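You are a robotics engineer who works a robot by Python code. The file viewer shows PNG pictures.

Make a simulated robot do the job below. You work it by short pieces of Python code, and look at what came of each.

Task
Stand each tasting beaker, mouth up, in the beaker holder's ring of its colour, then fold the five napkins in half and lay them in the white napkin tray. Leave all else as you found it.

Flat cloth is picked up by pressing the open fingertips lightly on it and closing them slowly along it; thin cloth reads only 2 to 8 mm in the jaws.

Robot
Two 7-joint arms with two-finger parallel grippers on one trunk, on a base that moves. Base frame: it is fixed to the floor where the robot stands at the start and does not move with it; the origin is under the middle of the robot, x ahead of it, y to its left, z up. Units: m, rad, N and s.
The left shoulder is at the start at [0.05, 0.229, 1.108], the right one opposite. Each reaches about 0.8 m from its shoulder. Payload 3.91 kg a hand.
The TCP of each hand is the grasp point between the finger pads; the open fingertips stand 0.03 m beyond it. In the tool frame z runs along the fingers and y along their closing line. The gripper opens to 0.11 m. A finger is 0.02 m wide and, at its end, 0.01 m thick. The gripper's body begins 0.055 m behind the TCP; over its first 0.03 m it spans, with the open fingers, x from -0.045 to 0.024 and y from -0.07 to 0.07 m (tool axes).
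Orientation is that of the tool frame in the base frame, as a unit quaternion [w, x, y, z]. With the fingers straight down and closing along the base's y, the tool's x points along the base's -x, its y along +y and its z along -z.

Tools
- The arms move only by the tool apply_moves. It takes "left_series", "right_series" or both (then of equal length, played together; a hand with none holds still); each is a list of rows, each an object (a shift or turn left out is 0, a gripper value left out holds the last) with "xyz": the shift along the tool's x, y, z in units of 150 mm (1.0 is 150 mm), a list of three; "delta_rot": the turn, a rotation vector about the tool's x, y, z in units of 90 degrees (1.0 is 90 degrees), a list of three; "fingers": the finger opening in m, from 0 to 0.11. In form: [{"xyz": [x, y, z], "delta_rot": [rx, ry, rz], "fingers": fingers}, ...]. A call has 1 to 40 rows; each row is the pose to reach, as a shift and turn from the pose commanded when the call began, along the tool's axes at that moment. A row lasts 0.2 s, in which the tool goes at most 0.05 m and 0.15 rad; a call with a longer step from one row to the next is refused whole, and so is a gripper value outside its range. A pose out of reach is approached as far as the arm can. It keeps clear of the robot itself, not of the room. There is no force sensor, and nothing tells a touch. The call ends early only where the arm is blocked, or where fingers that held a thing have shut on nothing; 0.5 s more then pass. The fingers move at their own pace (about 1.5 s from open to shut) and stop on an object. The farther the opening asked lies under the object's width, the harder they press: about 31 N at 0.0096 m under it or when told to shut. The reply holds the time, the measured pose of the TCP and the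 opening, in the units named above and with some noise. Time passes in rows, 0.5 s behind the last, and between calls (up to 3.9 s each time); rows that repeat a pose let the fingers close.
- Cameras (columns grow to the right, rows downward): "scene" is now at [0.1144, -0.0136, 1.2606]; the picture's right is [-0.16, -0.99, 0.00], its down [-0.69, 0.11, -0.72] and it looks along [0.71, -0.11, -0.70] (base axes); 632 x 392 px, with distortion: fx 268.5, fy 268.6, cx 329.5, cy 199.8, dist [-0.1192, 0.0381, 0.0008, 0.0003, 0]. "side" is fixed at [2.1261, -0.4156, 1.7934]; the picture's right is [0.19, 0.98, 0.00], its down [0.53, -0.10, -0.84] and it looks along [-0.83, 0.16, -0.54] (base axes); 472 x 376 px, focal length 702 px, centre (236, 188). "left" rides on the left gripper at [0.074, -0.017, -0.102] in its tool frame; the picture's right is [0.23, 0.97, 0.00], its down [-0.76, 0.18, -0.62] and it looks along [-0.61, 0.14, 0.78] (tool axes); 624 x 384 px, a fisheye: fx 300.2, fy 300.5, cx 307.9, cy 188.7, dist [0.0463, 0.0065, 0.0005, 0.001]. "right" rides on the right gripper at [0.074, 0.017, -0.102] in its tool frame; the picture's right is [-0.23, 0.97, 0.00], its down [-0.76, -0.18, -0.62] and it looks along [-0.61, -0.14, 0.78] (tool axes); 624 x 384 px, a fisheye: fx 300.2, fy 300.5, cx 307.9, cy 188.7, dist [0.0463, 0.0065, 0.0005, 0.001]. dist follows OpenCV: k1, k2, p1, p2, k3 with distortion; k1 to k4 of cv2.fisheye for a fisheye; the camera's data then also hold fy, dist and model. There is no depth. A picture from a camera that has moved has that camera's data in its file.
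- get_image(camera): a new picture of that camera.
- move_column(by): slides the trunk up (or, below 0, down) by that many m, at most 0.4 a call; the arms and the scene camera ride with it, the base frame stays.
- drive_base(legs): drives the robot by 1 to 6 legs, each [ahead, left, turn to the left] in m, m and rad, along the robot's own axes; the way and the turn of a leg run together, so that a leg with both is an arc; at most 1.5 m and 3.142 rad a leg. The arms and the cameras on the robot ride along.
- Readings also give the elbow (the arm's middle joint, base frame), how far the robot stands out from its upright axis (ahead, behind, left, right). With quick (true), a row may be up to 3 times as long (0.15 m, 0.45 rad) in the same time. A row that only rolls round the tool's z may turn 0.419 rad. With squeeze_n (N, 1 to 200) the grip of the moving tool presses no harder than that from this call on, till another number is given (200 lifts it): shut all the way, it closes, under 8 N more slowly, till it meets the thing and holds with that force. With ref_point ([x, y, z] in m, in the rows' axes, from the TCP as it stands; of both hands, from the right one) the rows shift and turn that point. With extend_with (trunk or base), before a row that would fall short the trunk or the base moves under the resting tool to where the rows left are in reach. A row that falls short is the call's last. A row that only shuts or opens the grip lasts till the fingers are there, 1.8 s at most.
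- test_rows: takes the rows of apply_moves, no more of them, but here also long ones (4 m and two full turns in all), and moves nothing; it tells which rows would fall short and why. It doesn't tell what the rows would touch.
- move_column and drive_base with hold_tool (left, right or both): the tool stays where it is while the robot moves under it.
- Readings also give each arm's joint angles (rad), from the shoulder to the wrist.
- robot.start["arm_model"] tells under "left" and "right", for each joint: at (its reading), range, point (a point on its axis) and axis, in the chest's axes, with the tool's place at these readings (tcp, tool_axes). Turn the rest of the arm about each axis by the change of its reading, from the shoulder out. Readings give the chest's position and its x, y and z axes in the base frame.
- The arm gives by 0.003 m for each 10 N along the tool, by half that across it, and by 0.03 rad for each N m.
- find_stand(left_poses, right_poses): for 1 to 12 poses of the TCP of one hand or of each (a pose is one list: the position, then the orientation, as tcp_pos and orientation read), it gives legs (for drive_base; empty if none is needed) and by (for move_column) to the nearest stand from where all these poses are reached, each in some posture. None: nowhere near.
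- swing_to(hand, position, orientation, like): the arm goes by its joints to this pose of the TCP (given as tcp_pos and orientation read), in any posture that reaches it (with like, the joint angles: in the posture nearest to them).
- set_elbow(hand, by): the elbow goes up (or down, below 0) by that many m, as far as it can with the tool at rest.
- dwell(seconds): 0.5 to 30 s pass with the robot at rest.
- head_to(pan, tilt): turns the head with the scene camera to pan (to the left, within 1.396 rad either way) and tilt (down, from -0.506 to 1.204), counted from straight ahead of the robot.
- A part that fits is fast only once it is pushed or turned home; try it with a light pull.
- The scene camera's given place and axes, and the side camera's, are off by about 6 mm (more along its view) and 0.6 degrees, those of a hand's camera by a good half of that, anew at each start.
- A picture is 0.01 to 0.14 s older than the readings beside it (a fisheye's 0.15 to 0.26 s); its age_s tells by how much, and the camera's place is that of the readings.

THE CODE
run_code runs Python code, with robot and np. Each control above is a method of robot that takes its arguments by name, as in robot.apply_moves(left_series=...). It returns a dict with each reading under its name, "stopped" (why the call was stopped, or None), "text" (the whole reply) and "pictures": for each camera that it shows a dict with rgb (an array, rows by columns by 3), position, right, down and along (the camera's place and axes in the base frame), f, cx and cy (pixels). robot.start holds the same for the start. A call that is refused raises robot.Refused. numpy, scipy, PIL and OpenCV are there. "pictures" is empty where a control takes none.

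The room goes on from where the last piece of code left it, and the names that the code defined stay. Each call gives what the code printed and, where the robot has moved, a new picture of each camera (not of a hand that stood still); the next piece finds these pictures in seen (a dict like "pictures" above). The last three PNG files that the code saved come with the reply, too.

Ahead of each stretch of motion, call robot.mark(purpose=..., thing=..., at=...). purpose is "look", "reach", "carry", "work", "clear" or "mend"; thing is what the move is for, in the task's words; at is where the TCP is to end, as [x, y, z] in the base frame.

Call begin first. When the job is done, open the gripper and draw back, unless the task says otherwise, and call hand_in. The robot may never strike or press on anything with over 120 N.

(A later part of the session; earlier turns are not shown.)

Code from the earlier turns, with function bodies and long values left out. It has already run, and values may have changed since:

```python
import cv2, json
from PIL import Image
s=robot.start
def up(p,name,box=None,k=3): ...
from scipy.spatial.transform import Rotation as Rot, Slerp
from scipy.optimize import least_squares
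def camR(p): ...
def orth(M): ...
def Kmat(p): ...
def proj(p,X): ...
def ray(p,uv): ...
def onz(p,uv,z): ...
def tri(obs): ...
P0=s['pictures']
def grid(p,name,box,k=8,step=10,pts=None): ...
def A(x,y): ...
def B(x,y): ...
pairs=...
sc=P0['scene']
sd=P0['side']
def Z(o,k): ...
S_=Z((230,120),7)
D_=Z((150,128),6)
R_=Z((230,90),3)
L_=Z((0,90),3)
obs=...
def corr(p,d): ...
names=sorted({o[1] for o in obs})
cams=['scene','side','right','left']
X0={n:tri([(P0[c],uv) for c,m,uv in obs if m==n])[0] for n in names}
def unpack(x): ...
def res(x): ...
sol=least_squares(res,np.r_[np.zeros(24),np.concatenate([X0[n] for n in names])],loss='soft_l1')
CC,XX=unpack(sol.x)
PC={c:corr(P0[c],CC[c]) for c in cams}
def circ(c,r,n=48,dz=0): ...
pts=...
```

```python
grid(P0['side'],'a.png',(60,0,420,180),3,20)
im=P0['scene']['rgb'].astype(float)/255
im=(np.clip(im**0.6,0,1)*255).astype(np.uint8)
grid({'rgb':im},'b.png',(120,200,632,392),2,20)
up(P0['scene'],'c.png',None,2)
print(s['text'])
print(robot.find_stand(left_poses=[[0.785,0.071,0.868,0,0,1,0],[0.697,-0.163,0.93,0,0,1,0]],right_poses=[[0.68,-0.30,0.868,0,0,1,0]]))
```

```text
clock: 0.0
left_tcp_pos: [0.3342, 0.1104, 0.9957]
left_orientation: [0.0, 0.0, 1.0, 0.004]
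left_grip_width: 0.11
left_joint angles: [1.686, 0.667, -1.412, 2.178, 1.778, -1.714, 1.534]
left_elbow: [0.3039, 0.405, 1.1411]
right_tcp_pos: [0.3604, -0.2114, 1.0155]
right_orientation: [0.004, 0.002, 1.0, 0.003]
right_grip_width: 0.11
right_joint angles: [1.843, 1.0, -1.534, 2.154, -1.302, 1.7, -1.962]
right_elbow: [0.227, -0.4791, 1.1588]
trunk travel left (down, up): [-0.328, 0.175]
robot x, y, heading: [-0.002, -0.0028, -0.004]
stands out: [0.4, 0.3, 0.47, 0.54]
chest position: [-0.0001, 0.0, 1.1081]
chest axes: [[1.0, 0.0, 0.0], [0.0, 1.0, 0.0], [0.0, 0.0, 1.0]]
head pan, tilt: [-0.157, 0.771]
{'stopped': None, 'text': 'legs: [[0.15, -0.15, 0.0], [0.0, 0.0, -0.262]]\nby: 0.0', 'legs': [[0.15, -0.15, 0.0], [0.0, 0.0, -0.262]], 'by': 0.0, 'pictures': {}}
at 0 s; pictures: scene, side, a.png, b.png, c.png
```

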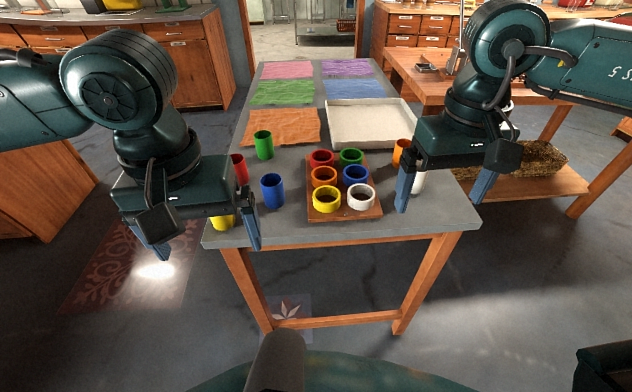

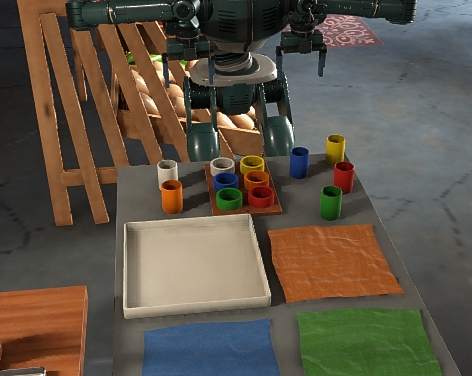

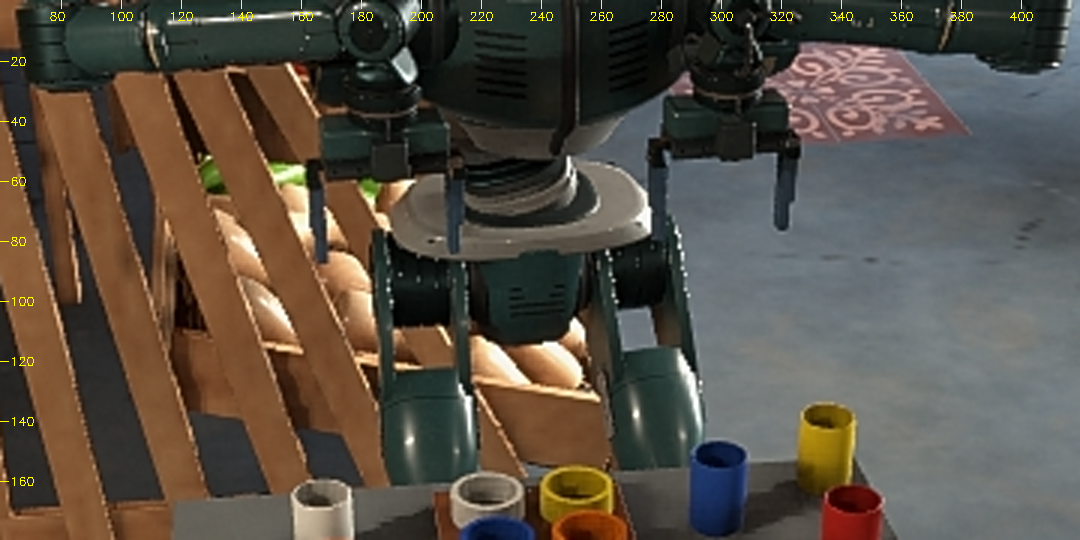

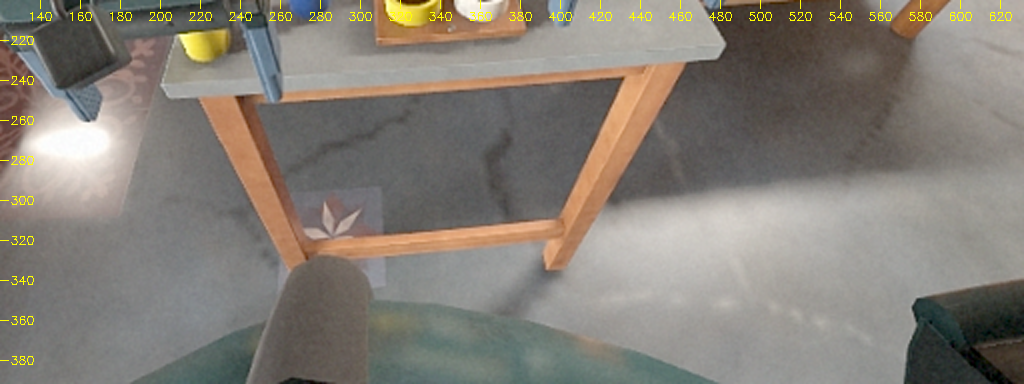

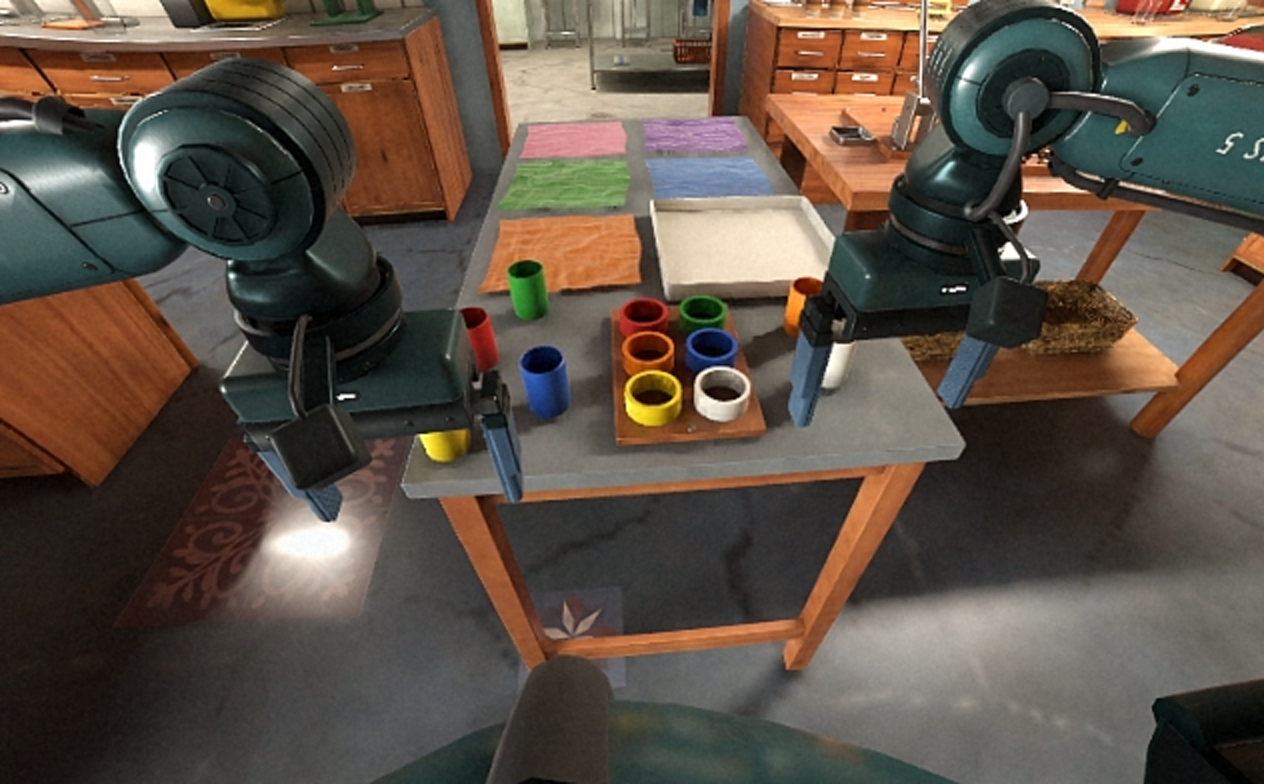

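```python
AM=s['arm_model']
def q2R(q): return Rot.from_quat([q[1],q[2],q[3],q[0]])
def R2q(R):
    q=R.as_quat(); return [q[3],q[0],q[1],q[2]]
DOWN=q2R([0,0,1,0])
def ori(yaw,tilt=0.,head=None):
    # fingers down, closing line turned by yaw from +y; tilt leans the fingers toward the direction head
    R=Rot.from_rotvec([0,0,yaw])*DOWN
    if tilt:
        h=yaw if head is None else head
        R=Rot.from_rotvec(-tilt*np.array([-np.sin(h),np.cos(h),0]))*R
    return R
def fk(h,q,full=False):
    m=AM[h]; R=np.eye(3); t=np.zeros(3); pts=[]
    for i in range(7):
        p=np.array(m['point'][i]); a=np.array(m['axis'][i]); a=a/np.linalg.norm(a)
        pts.append(R@p+t)
        Ri=Rot.from_rotvec(a*(q[i]-m['at'][i])).as_matrix()
        t=t+R@(p-Ri@p); R=R@Ri
    out=(R@np.array(m['tcp'])+t, R@orth(np.array(m['tool_axes']).T))
    return out+(np.array(pts),) if full else out
def ik(h,pos,R,base,q0=None,cz=1.1081,w=0.003):
    Rb=Rot.from_rotvec([0,0,base[2]]); p=Rb.inv().apply(np.array(pos)-[base[0],base[1],cz]); Rt=(Rb.inv()*R).as_matrix()
    q0=np.array(AM[h]['at'] if q0 is None else q0); rg=np.array(AM[h]['range'])+[0.03,-0.03]
    def f(q):
        a,b=fk(h,q); return np.r_[a-p,0.2*Rot.from_matrix(b@Rt.T).as_rotvec(),w*(q-q0)]
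    r=least_squares(f,np.clip(q0,rg[:,0]+1e-4,rg[:,1]-1e-4),bounds=(rg[:,0],rg[:,1]))
    return r.x,np.linalg.norm(r.fun[:6])
ST={}; CMD={}
def note(r,reset=()):
    for k,v in r.items():
        if k not in('pictures','text','arm_model'): ST[k]=v
    for h in reset: CMD[h]=[np.array(ST[h+'_tcp_pos']),q2R(ST[h+'_orientation'])]
    return r
note(s,('left','right'))
FING={'left':0.11,'right':0.11}
def show(r=None):
    print('t',ST['clock'],'stopped',ST['stopped'],'base',ST['robot x, y, heading'],'chest',ST['chest position'],'out',ST['stands out'])
    for h in('left','right'):
        p=np.array(ST[h+'_tcp_pos']); R=q2R(ST[h+'_orientation'])
        print(h,p,'err mm',((p-CMD[h][0])*1e3).round(1),'rot',(R*CMD[h][1].inv()).as_rotvec().round(3),'grip',ST[h+'_grip_width'],'q',ST[h+'_joint angles'],'elbow',ST[h+'_elbow'])
def dense(h,wps,rad=0.04,start=None):
    # wps: list of (pos, Rot or None, fingers or None, vmax per row or None)
    p0,R0,f0=start if start else (CMD[h][0],CMD[h][1],FING[h])
    P=[np.array(p0,float)];R=[R0];F=[f0];V=[0]
    for w in wps:
        w=list(w)+[None]*(4-len(w))
        P.append(np.array(w[0],float)); R.append(w[1] if w[1] is not None else R[-1]); F.append(w[2] if w[2] is not None else F[-1]); V.append(w[3] or 0.044)
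    n=len(P)-1; P=np.array(P); L=np.maximum(np.linalg.norm(np.diff(P,axis=0),axis=1),1e-6)
    u=np.linspace(0,n,n*200+1); X=np.array([np.interp(u,np.arange(n+1),P[:,k]) for k in range(3)]).T
    for i in range(1,n):
        r=min(rad,0.5*L[i-1],0.5*L[i]); a,b=r/L[i-1],r/L[i]
        A_,B_=P[i]+(P[i-1]-P[i])*a,P[i]+(P[i+1]-P[i])*b
        m=(u>=i-a)&(u<=i+b); t=np.where(u[m]<i,0.5*(u[m]-(i-a))/a,0.5+0.5*(u[m]-i)/b)[:,None]
        X[m]=(1-t)**2*A_+2*t*(1-t)*P[i]+t*t*B_
    Rs=Slerp(np.arange(n+1),Rot.concatenate(R))(u)
    return X,Rs,np.interp(u,np.arange(n+1),F),np.array(V)[np.clip(np.ceil(u).astype(int),1,n)]
def timing(ds,vm,acc=0.018):
    v=vm.copy(); v[0]=v[-1]=0.002
    for i in range(1,len(v)): v[i]=min(v[i],np.sqrt(v[i-1]**2+2*acc*ds[i-1]))
    for i in range(len(v)-2,-1,-1): v[i]=min(v[i],np.sqrt(v[i+1]**2+2*acc*ds[i]))
    return np.r_[0,np.cumsum(ds/(0.5*(v[1:]+v[:-1])))]
def steps(D):
    X,Rs,F,V=D
    return np.maximum.reduce([np.linalg.norm(np.diff(X,axis=0),axis=1),(Rs[1:]*Rs[:-1].inv()).magnitude()*0.044/0.135,np.full(len(X)-1,1e-7)])
def sample(D,T,n):
    X,Rs,F,V=D; tt=np.linspace(0,T[-1],n+1)[1:]; idx=np.interp(tt,T,np.arange(len(T)))
    Rr=Slerp(np.arange(len(T)),Rs)(idx)
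    return [(np.array([np.interp(i,np.arange(len(T)),X[:,k]) for k in range(3)]),Rr[j],float(np.interp(i,np.arange(len(T)),F))) for j,i in enumerate(idx)]
def plan(h,wps,rad=0.04,n=None,start=None):
    D=dense(h,wps,rad,start); T=timing(steps(D),D[3])
    return sample(D,T,max(int(np.ceil(T[-1])),n or 1))
def plan2(wl,wr,rad=0.04):
    # both hands in step, waypoint by waypoint
    Dl,Dr=dense('left',wl,rad),dense('right',wr,rad); T=timing(np.maximum(steps(Dl),steps(Dr)),np.minimum(Dl[3],Dr[3])); n=int(np.ceil(T[-1]))
    return sample(Dl,T,n),sample(Dr,T,n)
def torows(h,tr,fing=True):
    p0,R0=CMD[h]; out=[]; last=FING[h]
    for p,R,f in tr:
        d={'xyz':(R0.inv().apply(p-p0)/0.15).tolist(),'delta_rot':((R0.inv()*R).as_rotvec()/(np.pi/2)).tolist()}
        if f is not None and abs(f-last)>1e-6: d['fingers']=float(np.clip(f,0,0.11)); last=f
        out.append(d)
    return out
def pad(L,Rr):
    if L and Rr:
        n=max(len(L),len(Rr)); L=L+[L[-1]]*(n-len(L)); Rr=Rr+[Rr[-1]]*(n-len(Rr))
    return L,Rr
def test(L=None,Rr=None):
    L,Rr=pad(L,Rr); kw={}
    if L: kw['left_series']=torows('left',L[:40])
    if Rr: kw['right_series']=torows('right',Rr[:40])
    r=robot.test_rows(**kw); print(len(L or Rr),'rows:',r['text']); return r
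def go(L=None,Rr=None,**kw):
    L,Rr=pad(L,Rr); n=len(L or Rr)
    for i in range(0,n,40):
        a={}
        for h,tr in(('left',L),('right',Rr)):
            if tr: a[h+'_series']=torows(h,tr[i:i+40])
        r=robot.apply_moves(**a,**kw); note(r)
        for h,tr in(('left',L),('right',Rr)):
            if tr:
                e=tr[i:i+40][-1]; CMD[h]=[np.array(e[0]),e[1]]; FING[h]=e[2] if e[2] is not None else FING[h]
        if r['stopped']:
            print('STOPPED',r['text']); note(r,[h for h,tr in(('left',L),('right',Rr)) if tr]); break
    return r
def grip(h,f): return [(CMD[h][0].copy(),CMD[h][1],f)]
TH=-0.069
base=(0.20,-0.08,TH)
for h,ns in(('left',['b_green','r_green','b_red','r_red','b_blue','r_blue','b_yellow','r_yellow']),('right',['b_orange','r_orange','b_white','r_white'])):
    for n in ns:
        for z in(0.875,0.97):
            q,e=ik(h,[*XX[n][:2],z],ori(TH),base); print(h,n,z,q.round(2),round(e,4))
```

```text
left b_green 0.875 [ 1.5   0.52 -1.59  1.2   1.53 -1.5   0.69] 0.0001
left b_green 0.97 [ 1.65  0.51 -1.53  1.2   1.6  -1.67  0.68] 0.0001
left r_green 0.875 [ 1.51  0.02 -1.62  1.16  1.53 -1.5   1.14] 0.0001
left r_green 0.97 [ 1.66  0.02 -1.53  1.16  1.63 -1.65  1.14] 0.0001
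left b_red 0.875 [ 1.48  0.92 -1.59  1.78  1.5  -1.49  0.86] 0.0001
left b_red 0.97 [ 1.62  0.92 -1.48  1.77  1.63 -1.7   0.86] 0.0
left r_red 0.875 [ 1.5   0.26 -1.61  1.37  1.52 -1.5   1.11] 0.0001
left r_red 0.97 [ 1.65  0.26 -1.52  1.37  1.63 -1.66  1.11] 0.0001
left b_blue 0.875 [ 1.47  0.8  -1.61  2.11  1.45 -1.52  1.31] 0.0
left b_blue 0.97 [ 1.63  0.8  -1.45  2.11  1.69 -1.69  1.32] 0.0
left r_blue 0.875 [ 1.5   0.11 -1.62  1.52  1.5  -1.51  1.41] 0.0001
left r_blue 0.97 [ 1.66  0.11 -1.51  1.52  1.65 -1.65  1.41] 0.0001
left b_yellow 0.875 [ 1.46  1.27 -1.62  2.34  1.44 -1.48  1.09] 0.0001
left b_yellow 0.97 [ 1.63  1.26 -1.42  2.34  1.72 -1.7   1.09] 0.0001
left r_yellow 0.875 [ 1.47  0.4  -1.62  2.    1.46 -1.53  1.61] 0.0
left r_yellow 0.97 [ 1.65  0.39 -1.48  1.99  1.69 -1.65  1.61] 0.0
right b_orange 0.875 [ 1.57  0.71 -1.7   1.63 -1.58  1.44 -2.21] 0.0
right b_orange 0.97 [ 1.72  0.71 -1.62  1.63 -1.45  1.61 -2.22] 0.0
right r_orange 0.875 [ 1.56  0.16 -1.69  1.57 -1.58  1.45 -1.73] 0.0001
right r_orange 0.97 [ 1.74  0.17 -1.6   1.57 -1.41  1.57 -1.75] 0.0001
right b_white 0.875 [ 1.57  0.9  -1.72  2.06 -1.64  1.44 -1.98] 0.0
right b_white 0.97 [ 1.75  0.9  -1.6   2.05 -1.42  1.61 -1.99] 0.0
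right r_white 0.875 [ 1.55  0.46 -1.69  2.04 -1.65  1.46 -1.55] 0.0
right r_white 0.97 [ 1.76  0.46 -1.59  2.04 -1.39  1.55 -1.57] 0.0
at 0 s; pictures: none, as the robot has not moved
```

```python
robot.mark(purpose='reach',thing='green tasting beaker',at=[0.54,0.01,0.996])
r=note(robot.drive_base(legs=[[0.205,-0.07,-0.065]]),('left','right')); show()
```

```text
t 1.9 stopped None base [0.2027, -0.0747, -0.063] chest [0.2004, -0.0764, 1.1082] out [0.4, 0.3, 0.47, 0.54]
left [0.541  0.0125 0.9953] err mm [0. 0. 0.] rot [0. 0. 0.] grip 0.11 q [1.686, 0.665, -1.412, 2.178, 1.778, -1.714, 1.534] elbow [0.5289, 0.308, 1.1411]
right [ 0.5466 -0.3104  1.0152] err mm [0. 0. 0.] rot [0. 0. 0.] grip 0.11 q [1.843, 1.0, -1.534, 2.154, -1.302, 1.7, -1.96] elbow [0.396, -0.569, 1.1591]
at 2 s; pictures: scene, right, left, side
```

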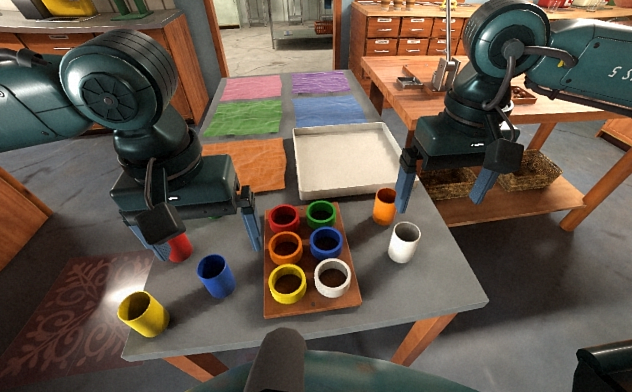

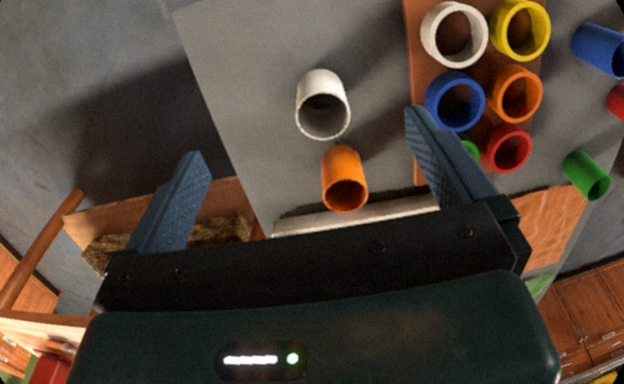

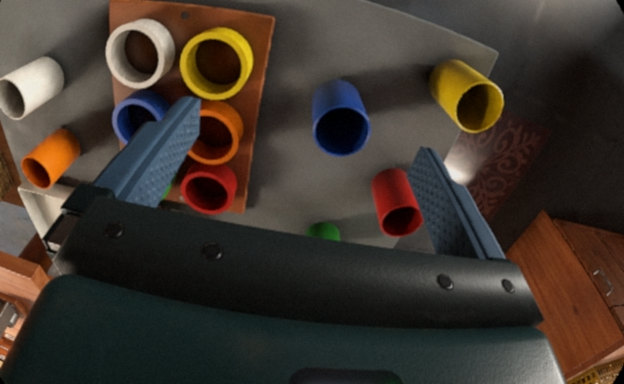

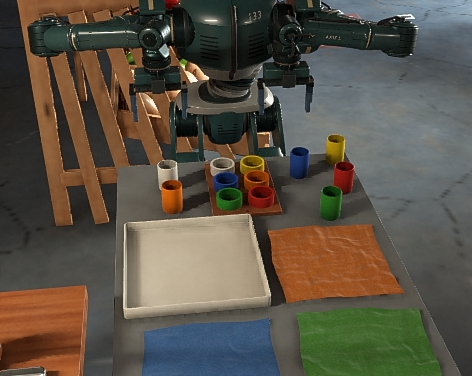

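```python
P1={k:dict(v) for k,v in seen.items()}
pts=np.vstack([circ(XX[n],0.024) for n in names if n[0]=='b']+[circ(XX[n],r) for n in names if n[0]=='r' for r in(0.026,0.032)])
for c,f,box,k in(('scene','a.png',(110,185,430,345),4),('right','b.png',(280,0,624,220),4),('left','c.png',(0,0,520,250),3)):
    p=corr(P1[c],CC[c]); grid(p,f,box,k,20,proj(p,pts))
```

```text
at 2 s; pictures: a.png, b.png, c.png
```

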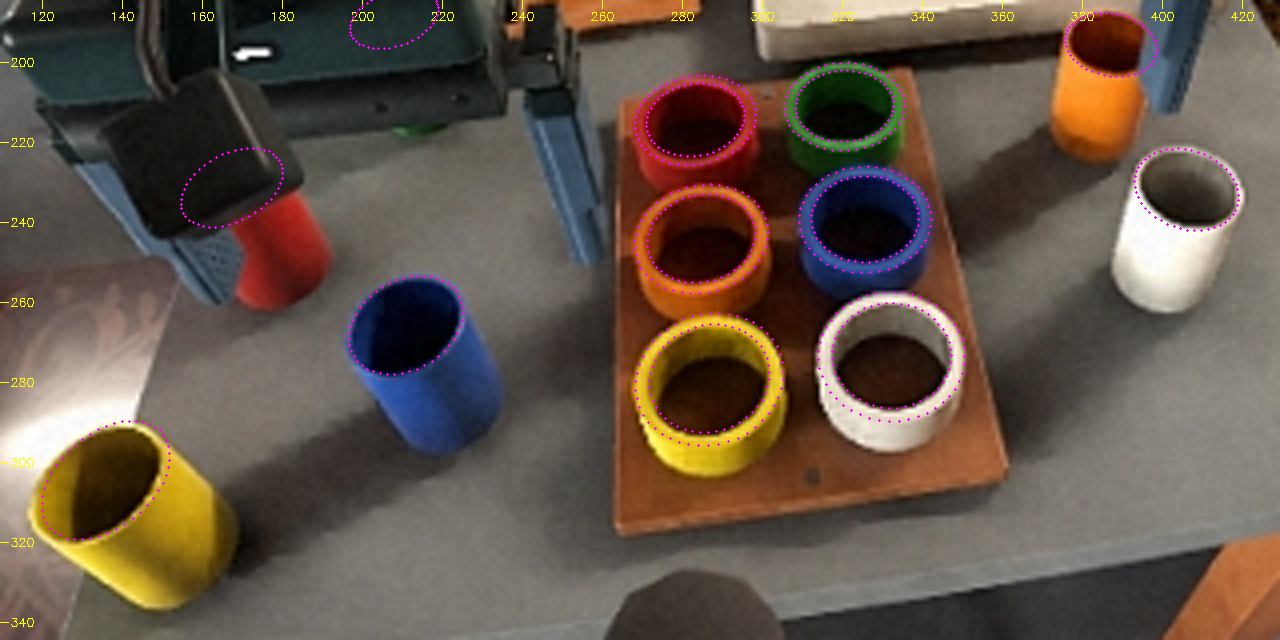

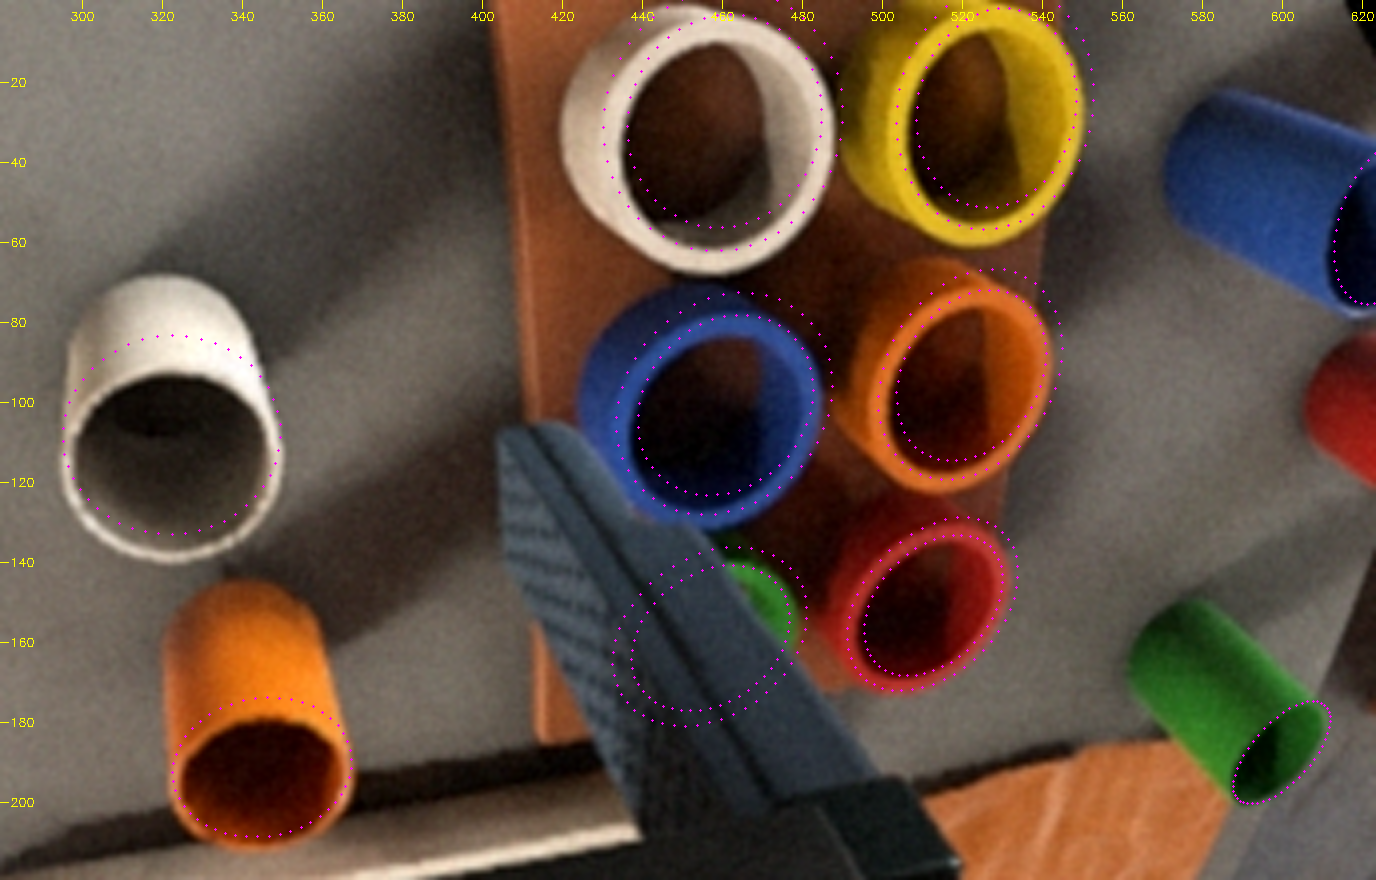

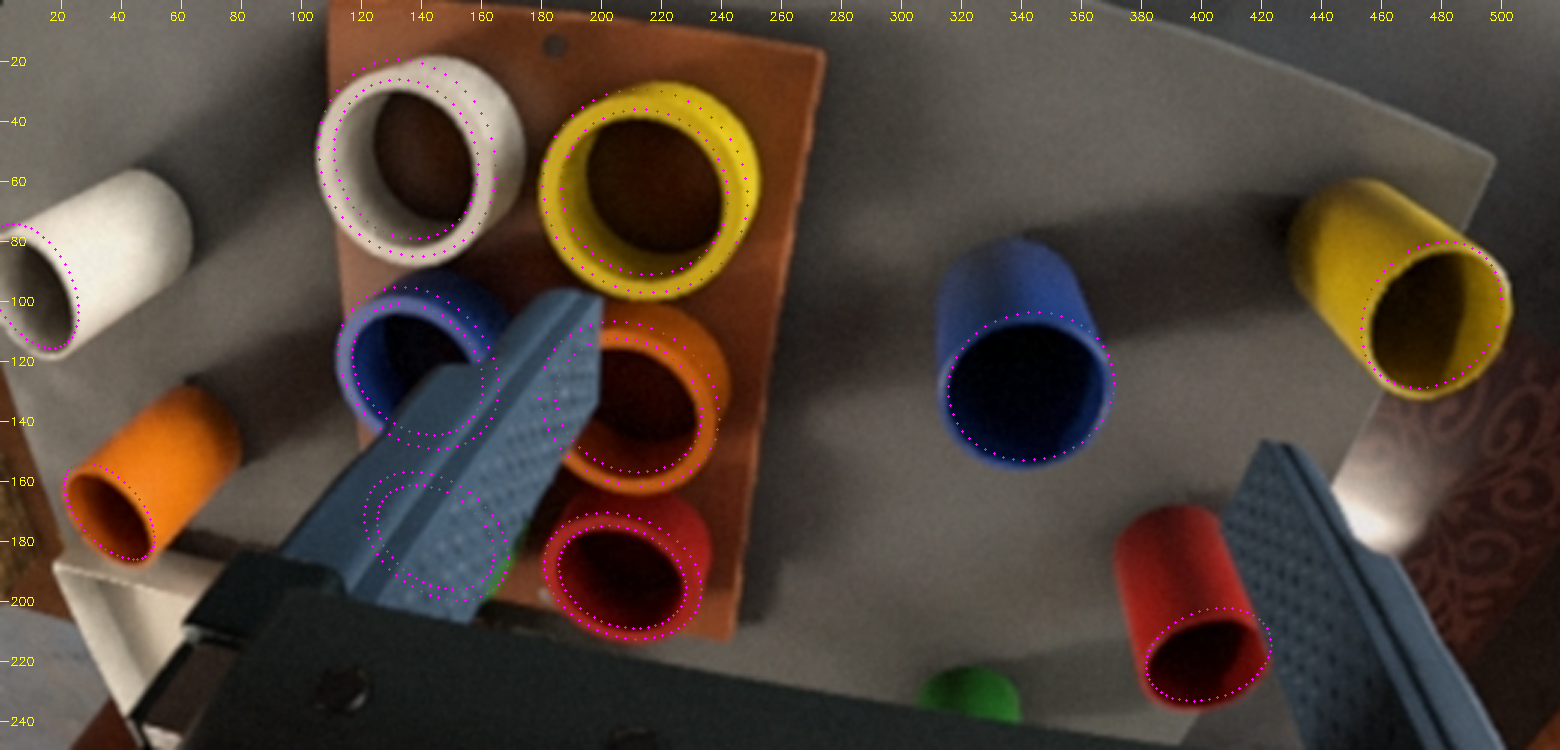

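```python
from scipy.ndimage import map_coordinates, gaussian_filter
def samp(I,uv):
    sh=uv.shape[:-1]; u=uv.reshape(-1,2)
    if I.ndim==2: return map_coordinates(I,[u[:,1],u[:,0]],order=1,cval=np.nan).reshape(sh)
    return np.stack([samp(I[...,k],uv) for k in range(3)],-1)
def normals(p,c,r,n):
    a=proj(p,circ(c,r,n)); t=np.roll(a,-1,0)-np.roll(a,1,0); nn=np.c_[t[:,1],-t[:,0]]; nn/=np.linalg.norm(nn,axis=1)[:,None]
    if np.sum(nn*(a-a.mean(0)))<0: nn=-nn
    return a,nn
def bright(p): return np.sqrt(gaussian_filter(p['rgb'].astype(float).max(2),0.6)+5)
def rim_search(p,c,r,rng=0.008,st=0.001,I=None):
    I=bright(p) if I is None else I; best=(-1e9,None)
    for dx in np.arange(-rng,rng+1e-9,st):
        for dy in np.arange(-rng,rng+1e-9,st):
            cc=np.array(c)+[dx,dy,0]; a,nn=normals(p,cc,r,40)
            g=samp(I,a+nn*0.8)-samp(I,a-nn*0.8); sc_=np.nansum(np.tanh(g/0.8))/40
            if sc_>best[0]: best=(sc_,cc)
    return best
def rim_edges(p,c,r,w=1.6,n=60,I=None,thr=0.35):
    I=bright(p) if I is None else I; a,nn=normals(p,c,r,n); t=np.arange(-w,w+1e-9,0.1); out=[]
    for ai,ni in zip(a,nn):
        g=samp(I,ai+np.outer(t+0.5,ni))-samp(I,ai+np.outer(t-0.5,ni))
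        if np.isnan(g).any(): continue
        j=g.argmax()
        if 0<j<len(t)-1 and g[j]>thr: out.append(ai+t[j]*ni)
    return np.array(out)
vis={(1,'scene'):'r_red r_green r_orange r_blue r_yellow r_white b_blue b_yellow b_white b_orange',
(1,'right'):'r_red r_orange r_blue r_yellow r_white b_white b_orange b_green',
(1,'left'):'r_red r_yellow r_white b_white b_orange b_blue b_yellow b_red',
(0,'scene'):'r_red r_green r_orange r_blue r_yellow r_white b_blue b_green',
(0,'side'):'r_red r_green r_orange r_blue r_yellow r_white b_blue b_green b_white b_orange b_red b_yellow',
(0,'right'):'r_white b_yellow b_red',(0,'left'):'b_orange'}
SH={0:P0,1:P1}; ED=[]
for (i,c),ns in vis.items():
    p=corr(SH[i][c],CC[c]); I=bright(p)
    for n in ns.split():
        r0=0.026 if n[0]=='r' else 0.022
        sc_,cc=rim_search(p,XX[n],r0,0.007 if c in('left','right') else 0.003,I=I)
        e=rim_edges(p,cc,r0,w=1.6 if c in('left','right') else 1.2,I=I); ED.append((i,c,n,e)); print(i,c,n,round(sc_,2),((cc-XX[n])*1e3).round(0)[:2],len(e))
for c,f,box,k in(('scene','a.png',(110,185,430,345),4),('right','b.png',(280,0,624,220),4),('left','c.png',(0,0,520,250),3)):
    grid(P1[c],f,box,k,20,np.vstack([e for i,cc,n,e in ED if i==1 and cc==c]))
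```

```text
1 scene r_red 1.0 [-2.  1.] 60
1 scene r_green 1.0 [-1.  0.] 60
1 scene r_orange 1.0 [-1.  1.] 60
1 scene r_blue 1.0 [-1.  0.] 60
1 scene r_yellow 1.0 [-2.  1.] 58
1 scene r_white 1.0 [-1.  0.] 60
1 scene b_blue 0.98 [0. 1.] 59
1 scene b_yellow 0.96 [-2.  3.] 54
1 scene b_white 0.99 [0. 0.] 60
1 scene b_orange 0.83 [2. 0.] 47
1 right r_red 0.96 [ 1. -4.] 55
1 right r_orange 0.92 [ 4. -4.] 52
1 right r_blue 0.96 [ 5. -4.] 52
1 right r_yellow 0.92 [ 5. -4.] 58
1 right r_white 0.95 [ 6. -3.] 59
1 right b_white 0.99 [ 6. -2.] 60
1 right b_orange 0.95 [ 3. -1.] 49
1 right b_green 0.89 [ 0. -3.] 58
1 left r_red 0.99 [ 1. -1.] 60
1 left r_yellow 0.98 [ 2. -1.] 60
1 left r_white 0.95 [ 3. -1.] 60
1 left b_white 0.7 [4. 0.] 29
1 left b_orange 0.83 [3. 1.] 35
1 left b_blue 0.98 [ 3. -1.] 60
1 left b_yellow 0.86 [1. 3.] 53
1 left b_red 0.83 [5. 0.] 49
0 scene r_red 0.99 [-3.  1.] 60
0 scene r_green 1.0 [-1.  0.] 58
0 scene r_orange 1.0 [-2.  0.] 58
0 scene r_blue 0.99 [-3.  0.] 58
0 scene r_yellow 1.0 [-3.  1.] 59
0 scene r_white 1.0 [-3.  0.] 60
0 scene b_blue 0.99 [ 0. -1.] 60
0 scene b_green 1.0 [1. 1.] 60
0 side r_red 0.91 [ 3. -1.] 59
0 side r_green 0.76 [ 3. -2.] 60
0 side r_orange 0.7 [ 3. -2.] 58
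0 side r_blue 0.77 [ 3. -2.] 50
0 side r_yellow 0.93 [ 3. -1.] 60
0 side r_white 0.91 [ 3. -2.] 60
0 side b_blue 0.98 [1. 1.] 60
0 side b_green 0.97 [0. 0.] 60
0 side b_white 0.62 [ 3. -3.] 51
0 side b_orange 0.79 [ 3. -3.] 48
0 side b_red 0.88 [2. 0.] 56
0 side b_yellow 0.93 [ 3. -1.] 60
0 right r_white 0.99 [ 1. -1.] 56
0 right b_yellow 0.76 [-1. -4.] 45
0 right b_red 0.86 [-2. -4.] 53
0 left b_orange 0.89 [2. 0.] 53
at 2 s; pictures: a.png, b.png, c.png
```

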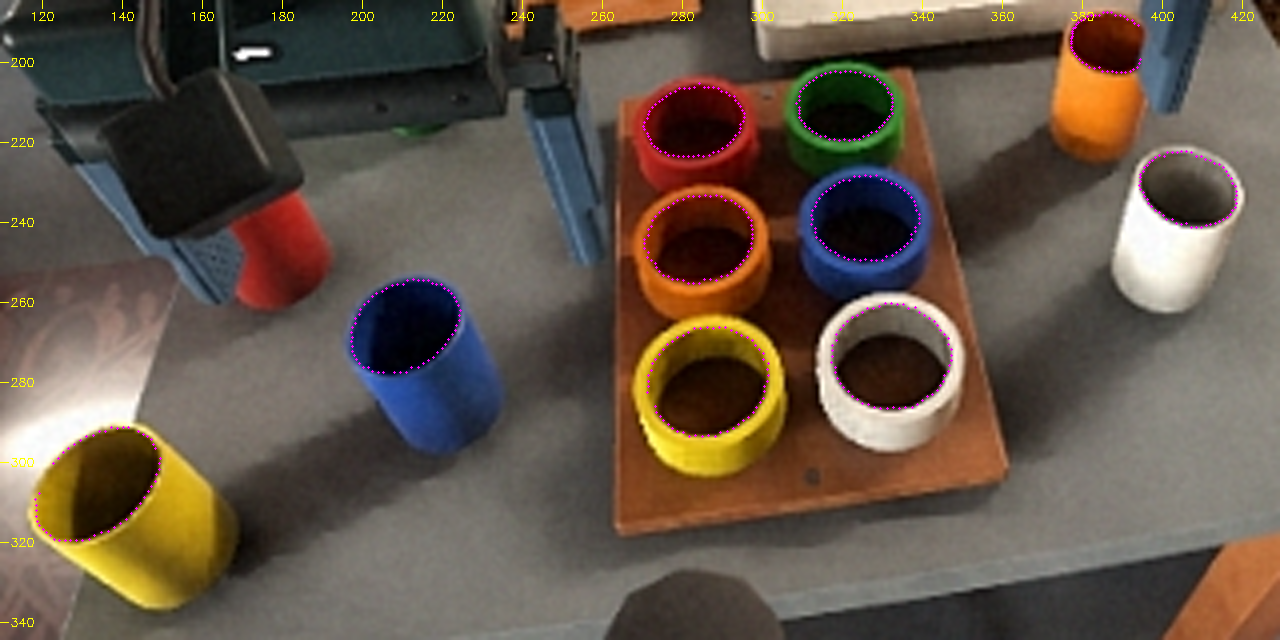

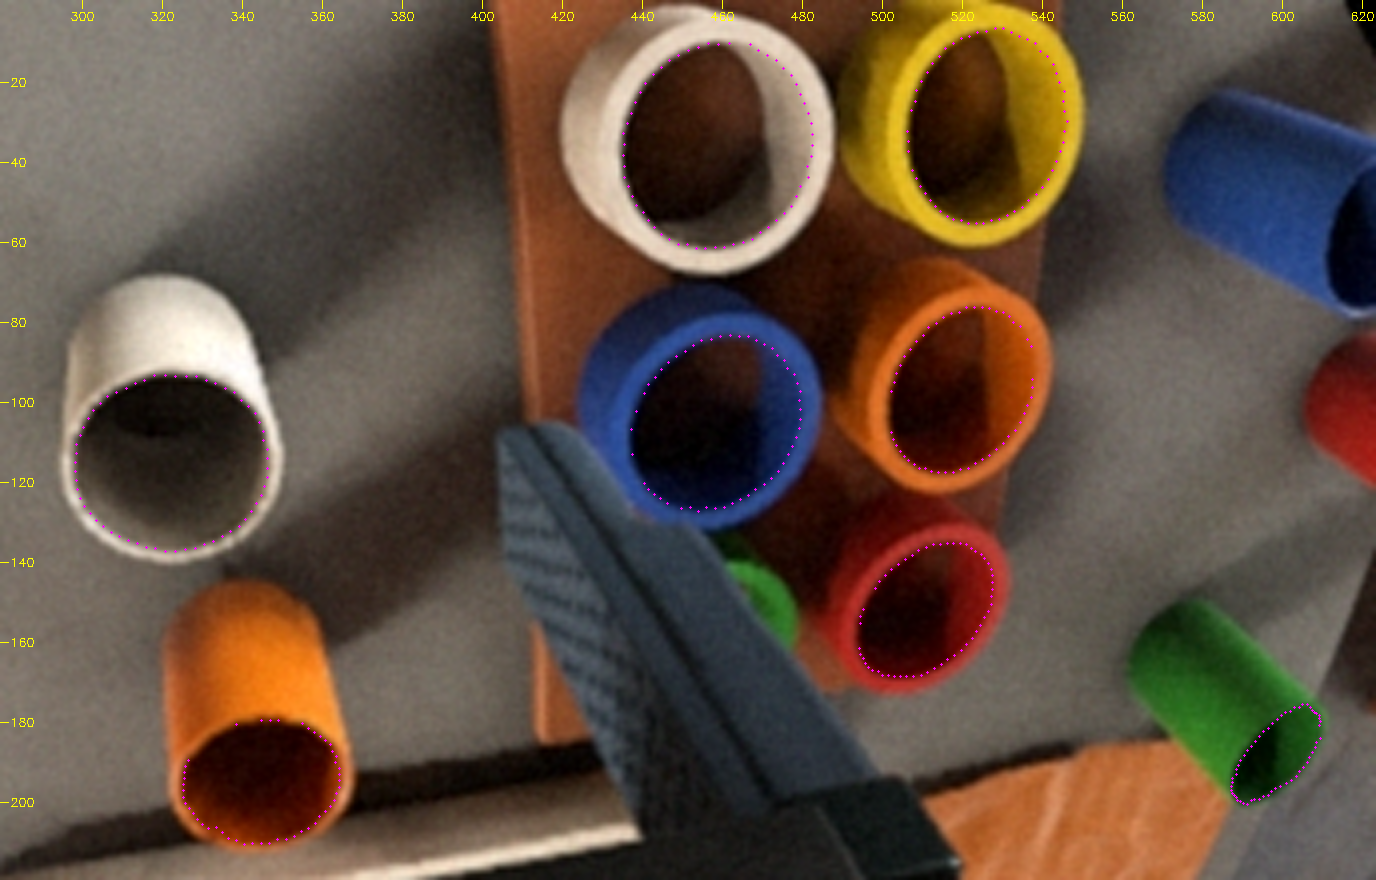

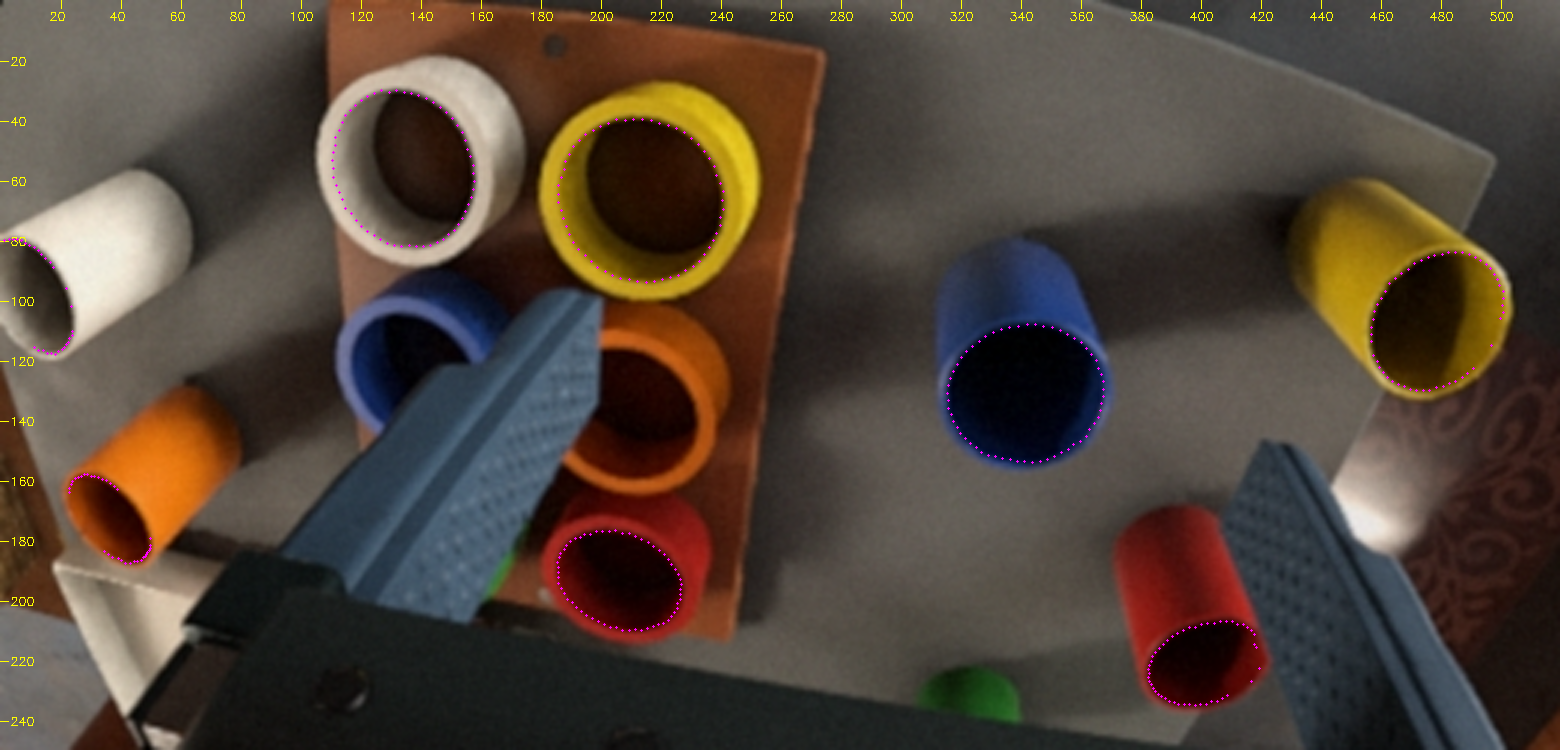

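```python
objs=[n for n in names if n[0] in 'br']; ptn=[n for n in names if n[0] not in 'br']
pobs=[(0,c,n,uv) for c,n,uv in obs if n[0] not in 'br']
pobs+=[(1,'left','t_NL',Z((0,0),3)(1496,157)),(1,'scene','h_NR',Z((110,185),4)(1007,470)),(1,'right','t_NR',np.array([172.5,11.5]))]
def edge_res(p,e,c,r):
    X=onz(p,e,c[2]); d=X[:,:2]-c[:2]; rr=np.linalg.norm(d,axis=1)
    Y=np.c_[c[:2]+d/rr[:,None]*r,X[:,2]]; Y2=Y+np.c_[-d[:,1],d[:,0],0*rr]*0.01
    a=proj(p,Y); t=proj(p,Y2)-a; t/=np.linalg.norm(t,axis=1)[:,None]
    return (e-a)[:,0]*t[:,1]-(e-a)[:,1]*t[:,0]
def unp(x):
    C={c:x[6*i:6*i+6] for i,c in enumerate(cams)}; zr,zb,rr,rb=x[24:28]
    X={n:np.r_[x[28+2*i:30+2*i],zr if n[0]=='r' else zb] for i,n in enumerate(objs)}
    X.update({n:x[52+3*i:55+3*i] for i,n in enumerate(ptn)}); return C,X,rr,rb
def res2(x):
    C,X,rr,rb=unp(x); pc={(i,c):corr(SH[i][c],C[c]) for i in SH for c in cams}; r=[]
    for i,c,n,e in ED: r.append(edge_res(pc[i,c],e[::2],X[n],rr if n[0]=='r' else rb)/(0.8 if c!='side' else 1.5))
    for i,c,n,uv in pobs: r.append((proj(pc[i,c],X[n])[0]-uv)/0.8)
    for c in cams: r.append(C[c]/(np.array([.003,.003,.005,.006,.006,.006]) if c in('scene','side') else np.array([.003,.003,.003,.004,.004,.004])))
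    return np.concatenate(r)
x0=np.r_[np.concatenate([CC[c] for c in cams]),.838,.8705,.026,.022,np.concatenate([XX[n][:2] for n in objs]),np.concatenate([XX[n] for n in ptn])]
sol=least_squares(res2,x0,loss='soft_l1',x_scale=0.003)
CC,XX,RR,RB=unp(sol.x); print(CC,RR,RB,np.sqrt(np.mean(sol.fun**2)))
for n in XX: print(n,XX[n])
for i,c,n,e in ED:
    if c in('left','right'): print(i,c,n,np.sqrt(np.mean(edge_res(corr(SH[i][c],CC[c]),e,XX[n],RR if n[0]=='r' else RB)**2)).round(2),end='; ')
pts=np.vstack([circ(XX[n],0.024) for n in names if n[0]=='b']+[circ(XX[n],0.024,dz=-0.07) for n in names if n[0]=='b']+[circ(XX[n],0.032,dz=d) for n in names if n[0]=='r' for d in(0,-0.03)])
for c,f,box,k in(('scene','a.png',(110,185,430,345),4),('right','b.png',(280,0,624,220),4),('left','c.png',(0,0,520,250),3)):
    p=corr(P1[c],CC[c]); grid(p,f,box,k,20,proj(p,pts))
```

```text
{'scene': array([-0.0006,  0.0014,  0.0015, -0.0098,  0.0015, -0.0057]), 'side': array([-0.0024,  0.0027, -0.0013, -0.0003, -0.0033,  0.0017]), 'right': array([ 0.0026, -0.0025, -0.0096, -0.0037, -0.0017, -0.0101]), 'left': array([-0.0018,  0.0023, -0.0007, -0.0025, -0.0083, -0.0058])} 0.025627006113406854 0.022155973180692942 0.42539383441989814
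b_blue [0.5836 0.0452 0.8719]
b_green [0.784  0.07   0.8719]
b_orange [ 0.6816 -0.3055  0.8719]
b_red [0.6785 0.1374 0.8719]
b_white [ 0.5829 -0.3048  0.8719]
b_yellow [0.534  0.1609 0.8719]
r_blue [ 0.6239 -0.1608  0.8381]
r_green [ 0.6999 -0.1654  0.8381]
r_orange [ 0.6289 -0.0807  0.8381]
r_red [ 0.7048 -0.0858  0.8381]
r_white [ 0.548  -0.1559  0.8381]
r_yellow [ 0.5531 -0.076   0.8381]
h_NR [ 0.4976 -0.1968  0.8111]
n_a [0.8454 0.1561 0.8042]
n_b [ 0.8238 -0.0963  0.808 ]
n_c [1.091  0.1383 0.8042]
n_d [ 1.0717 -0.1133  0.8029]
t_NL [0.4874 0.2085 0.7979]
t_NR [ 0.4476 -0.4268  0.7993]
y_FL [ 1.0756 -0.1479  0.8279]
y_FR [ 1.0563 -0.4449  0.8291]
y_NL [ 0.7784 -0.1272  0.8273]
1 right r_red 0.27; 1 right r_orange 0.22; 1 right r_blue 0.28; 1 right r_yellow 0.25; 1 right r_white 0.3; 1 right b_white 0.27; 1 right b_orange 0.49; 1 right b_green 0.37; 1 left r_red 0.3; 1 left r_yellow 0.33; 1 left r_white 0.28; 1 left b_white 0.4; 1 left b_orange 0.37; 1 left b_blue 0.29; 1 left b_yellow 0.35; 1 left b_red 0.65; 0 right r_white 0.26; 0 right b_yellow 0.57; 0 right b_red 0.58; 0 left b_orange 0.38;
at 2 s; pictures: a.png, b.png, c.png
```

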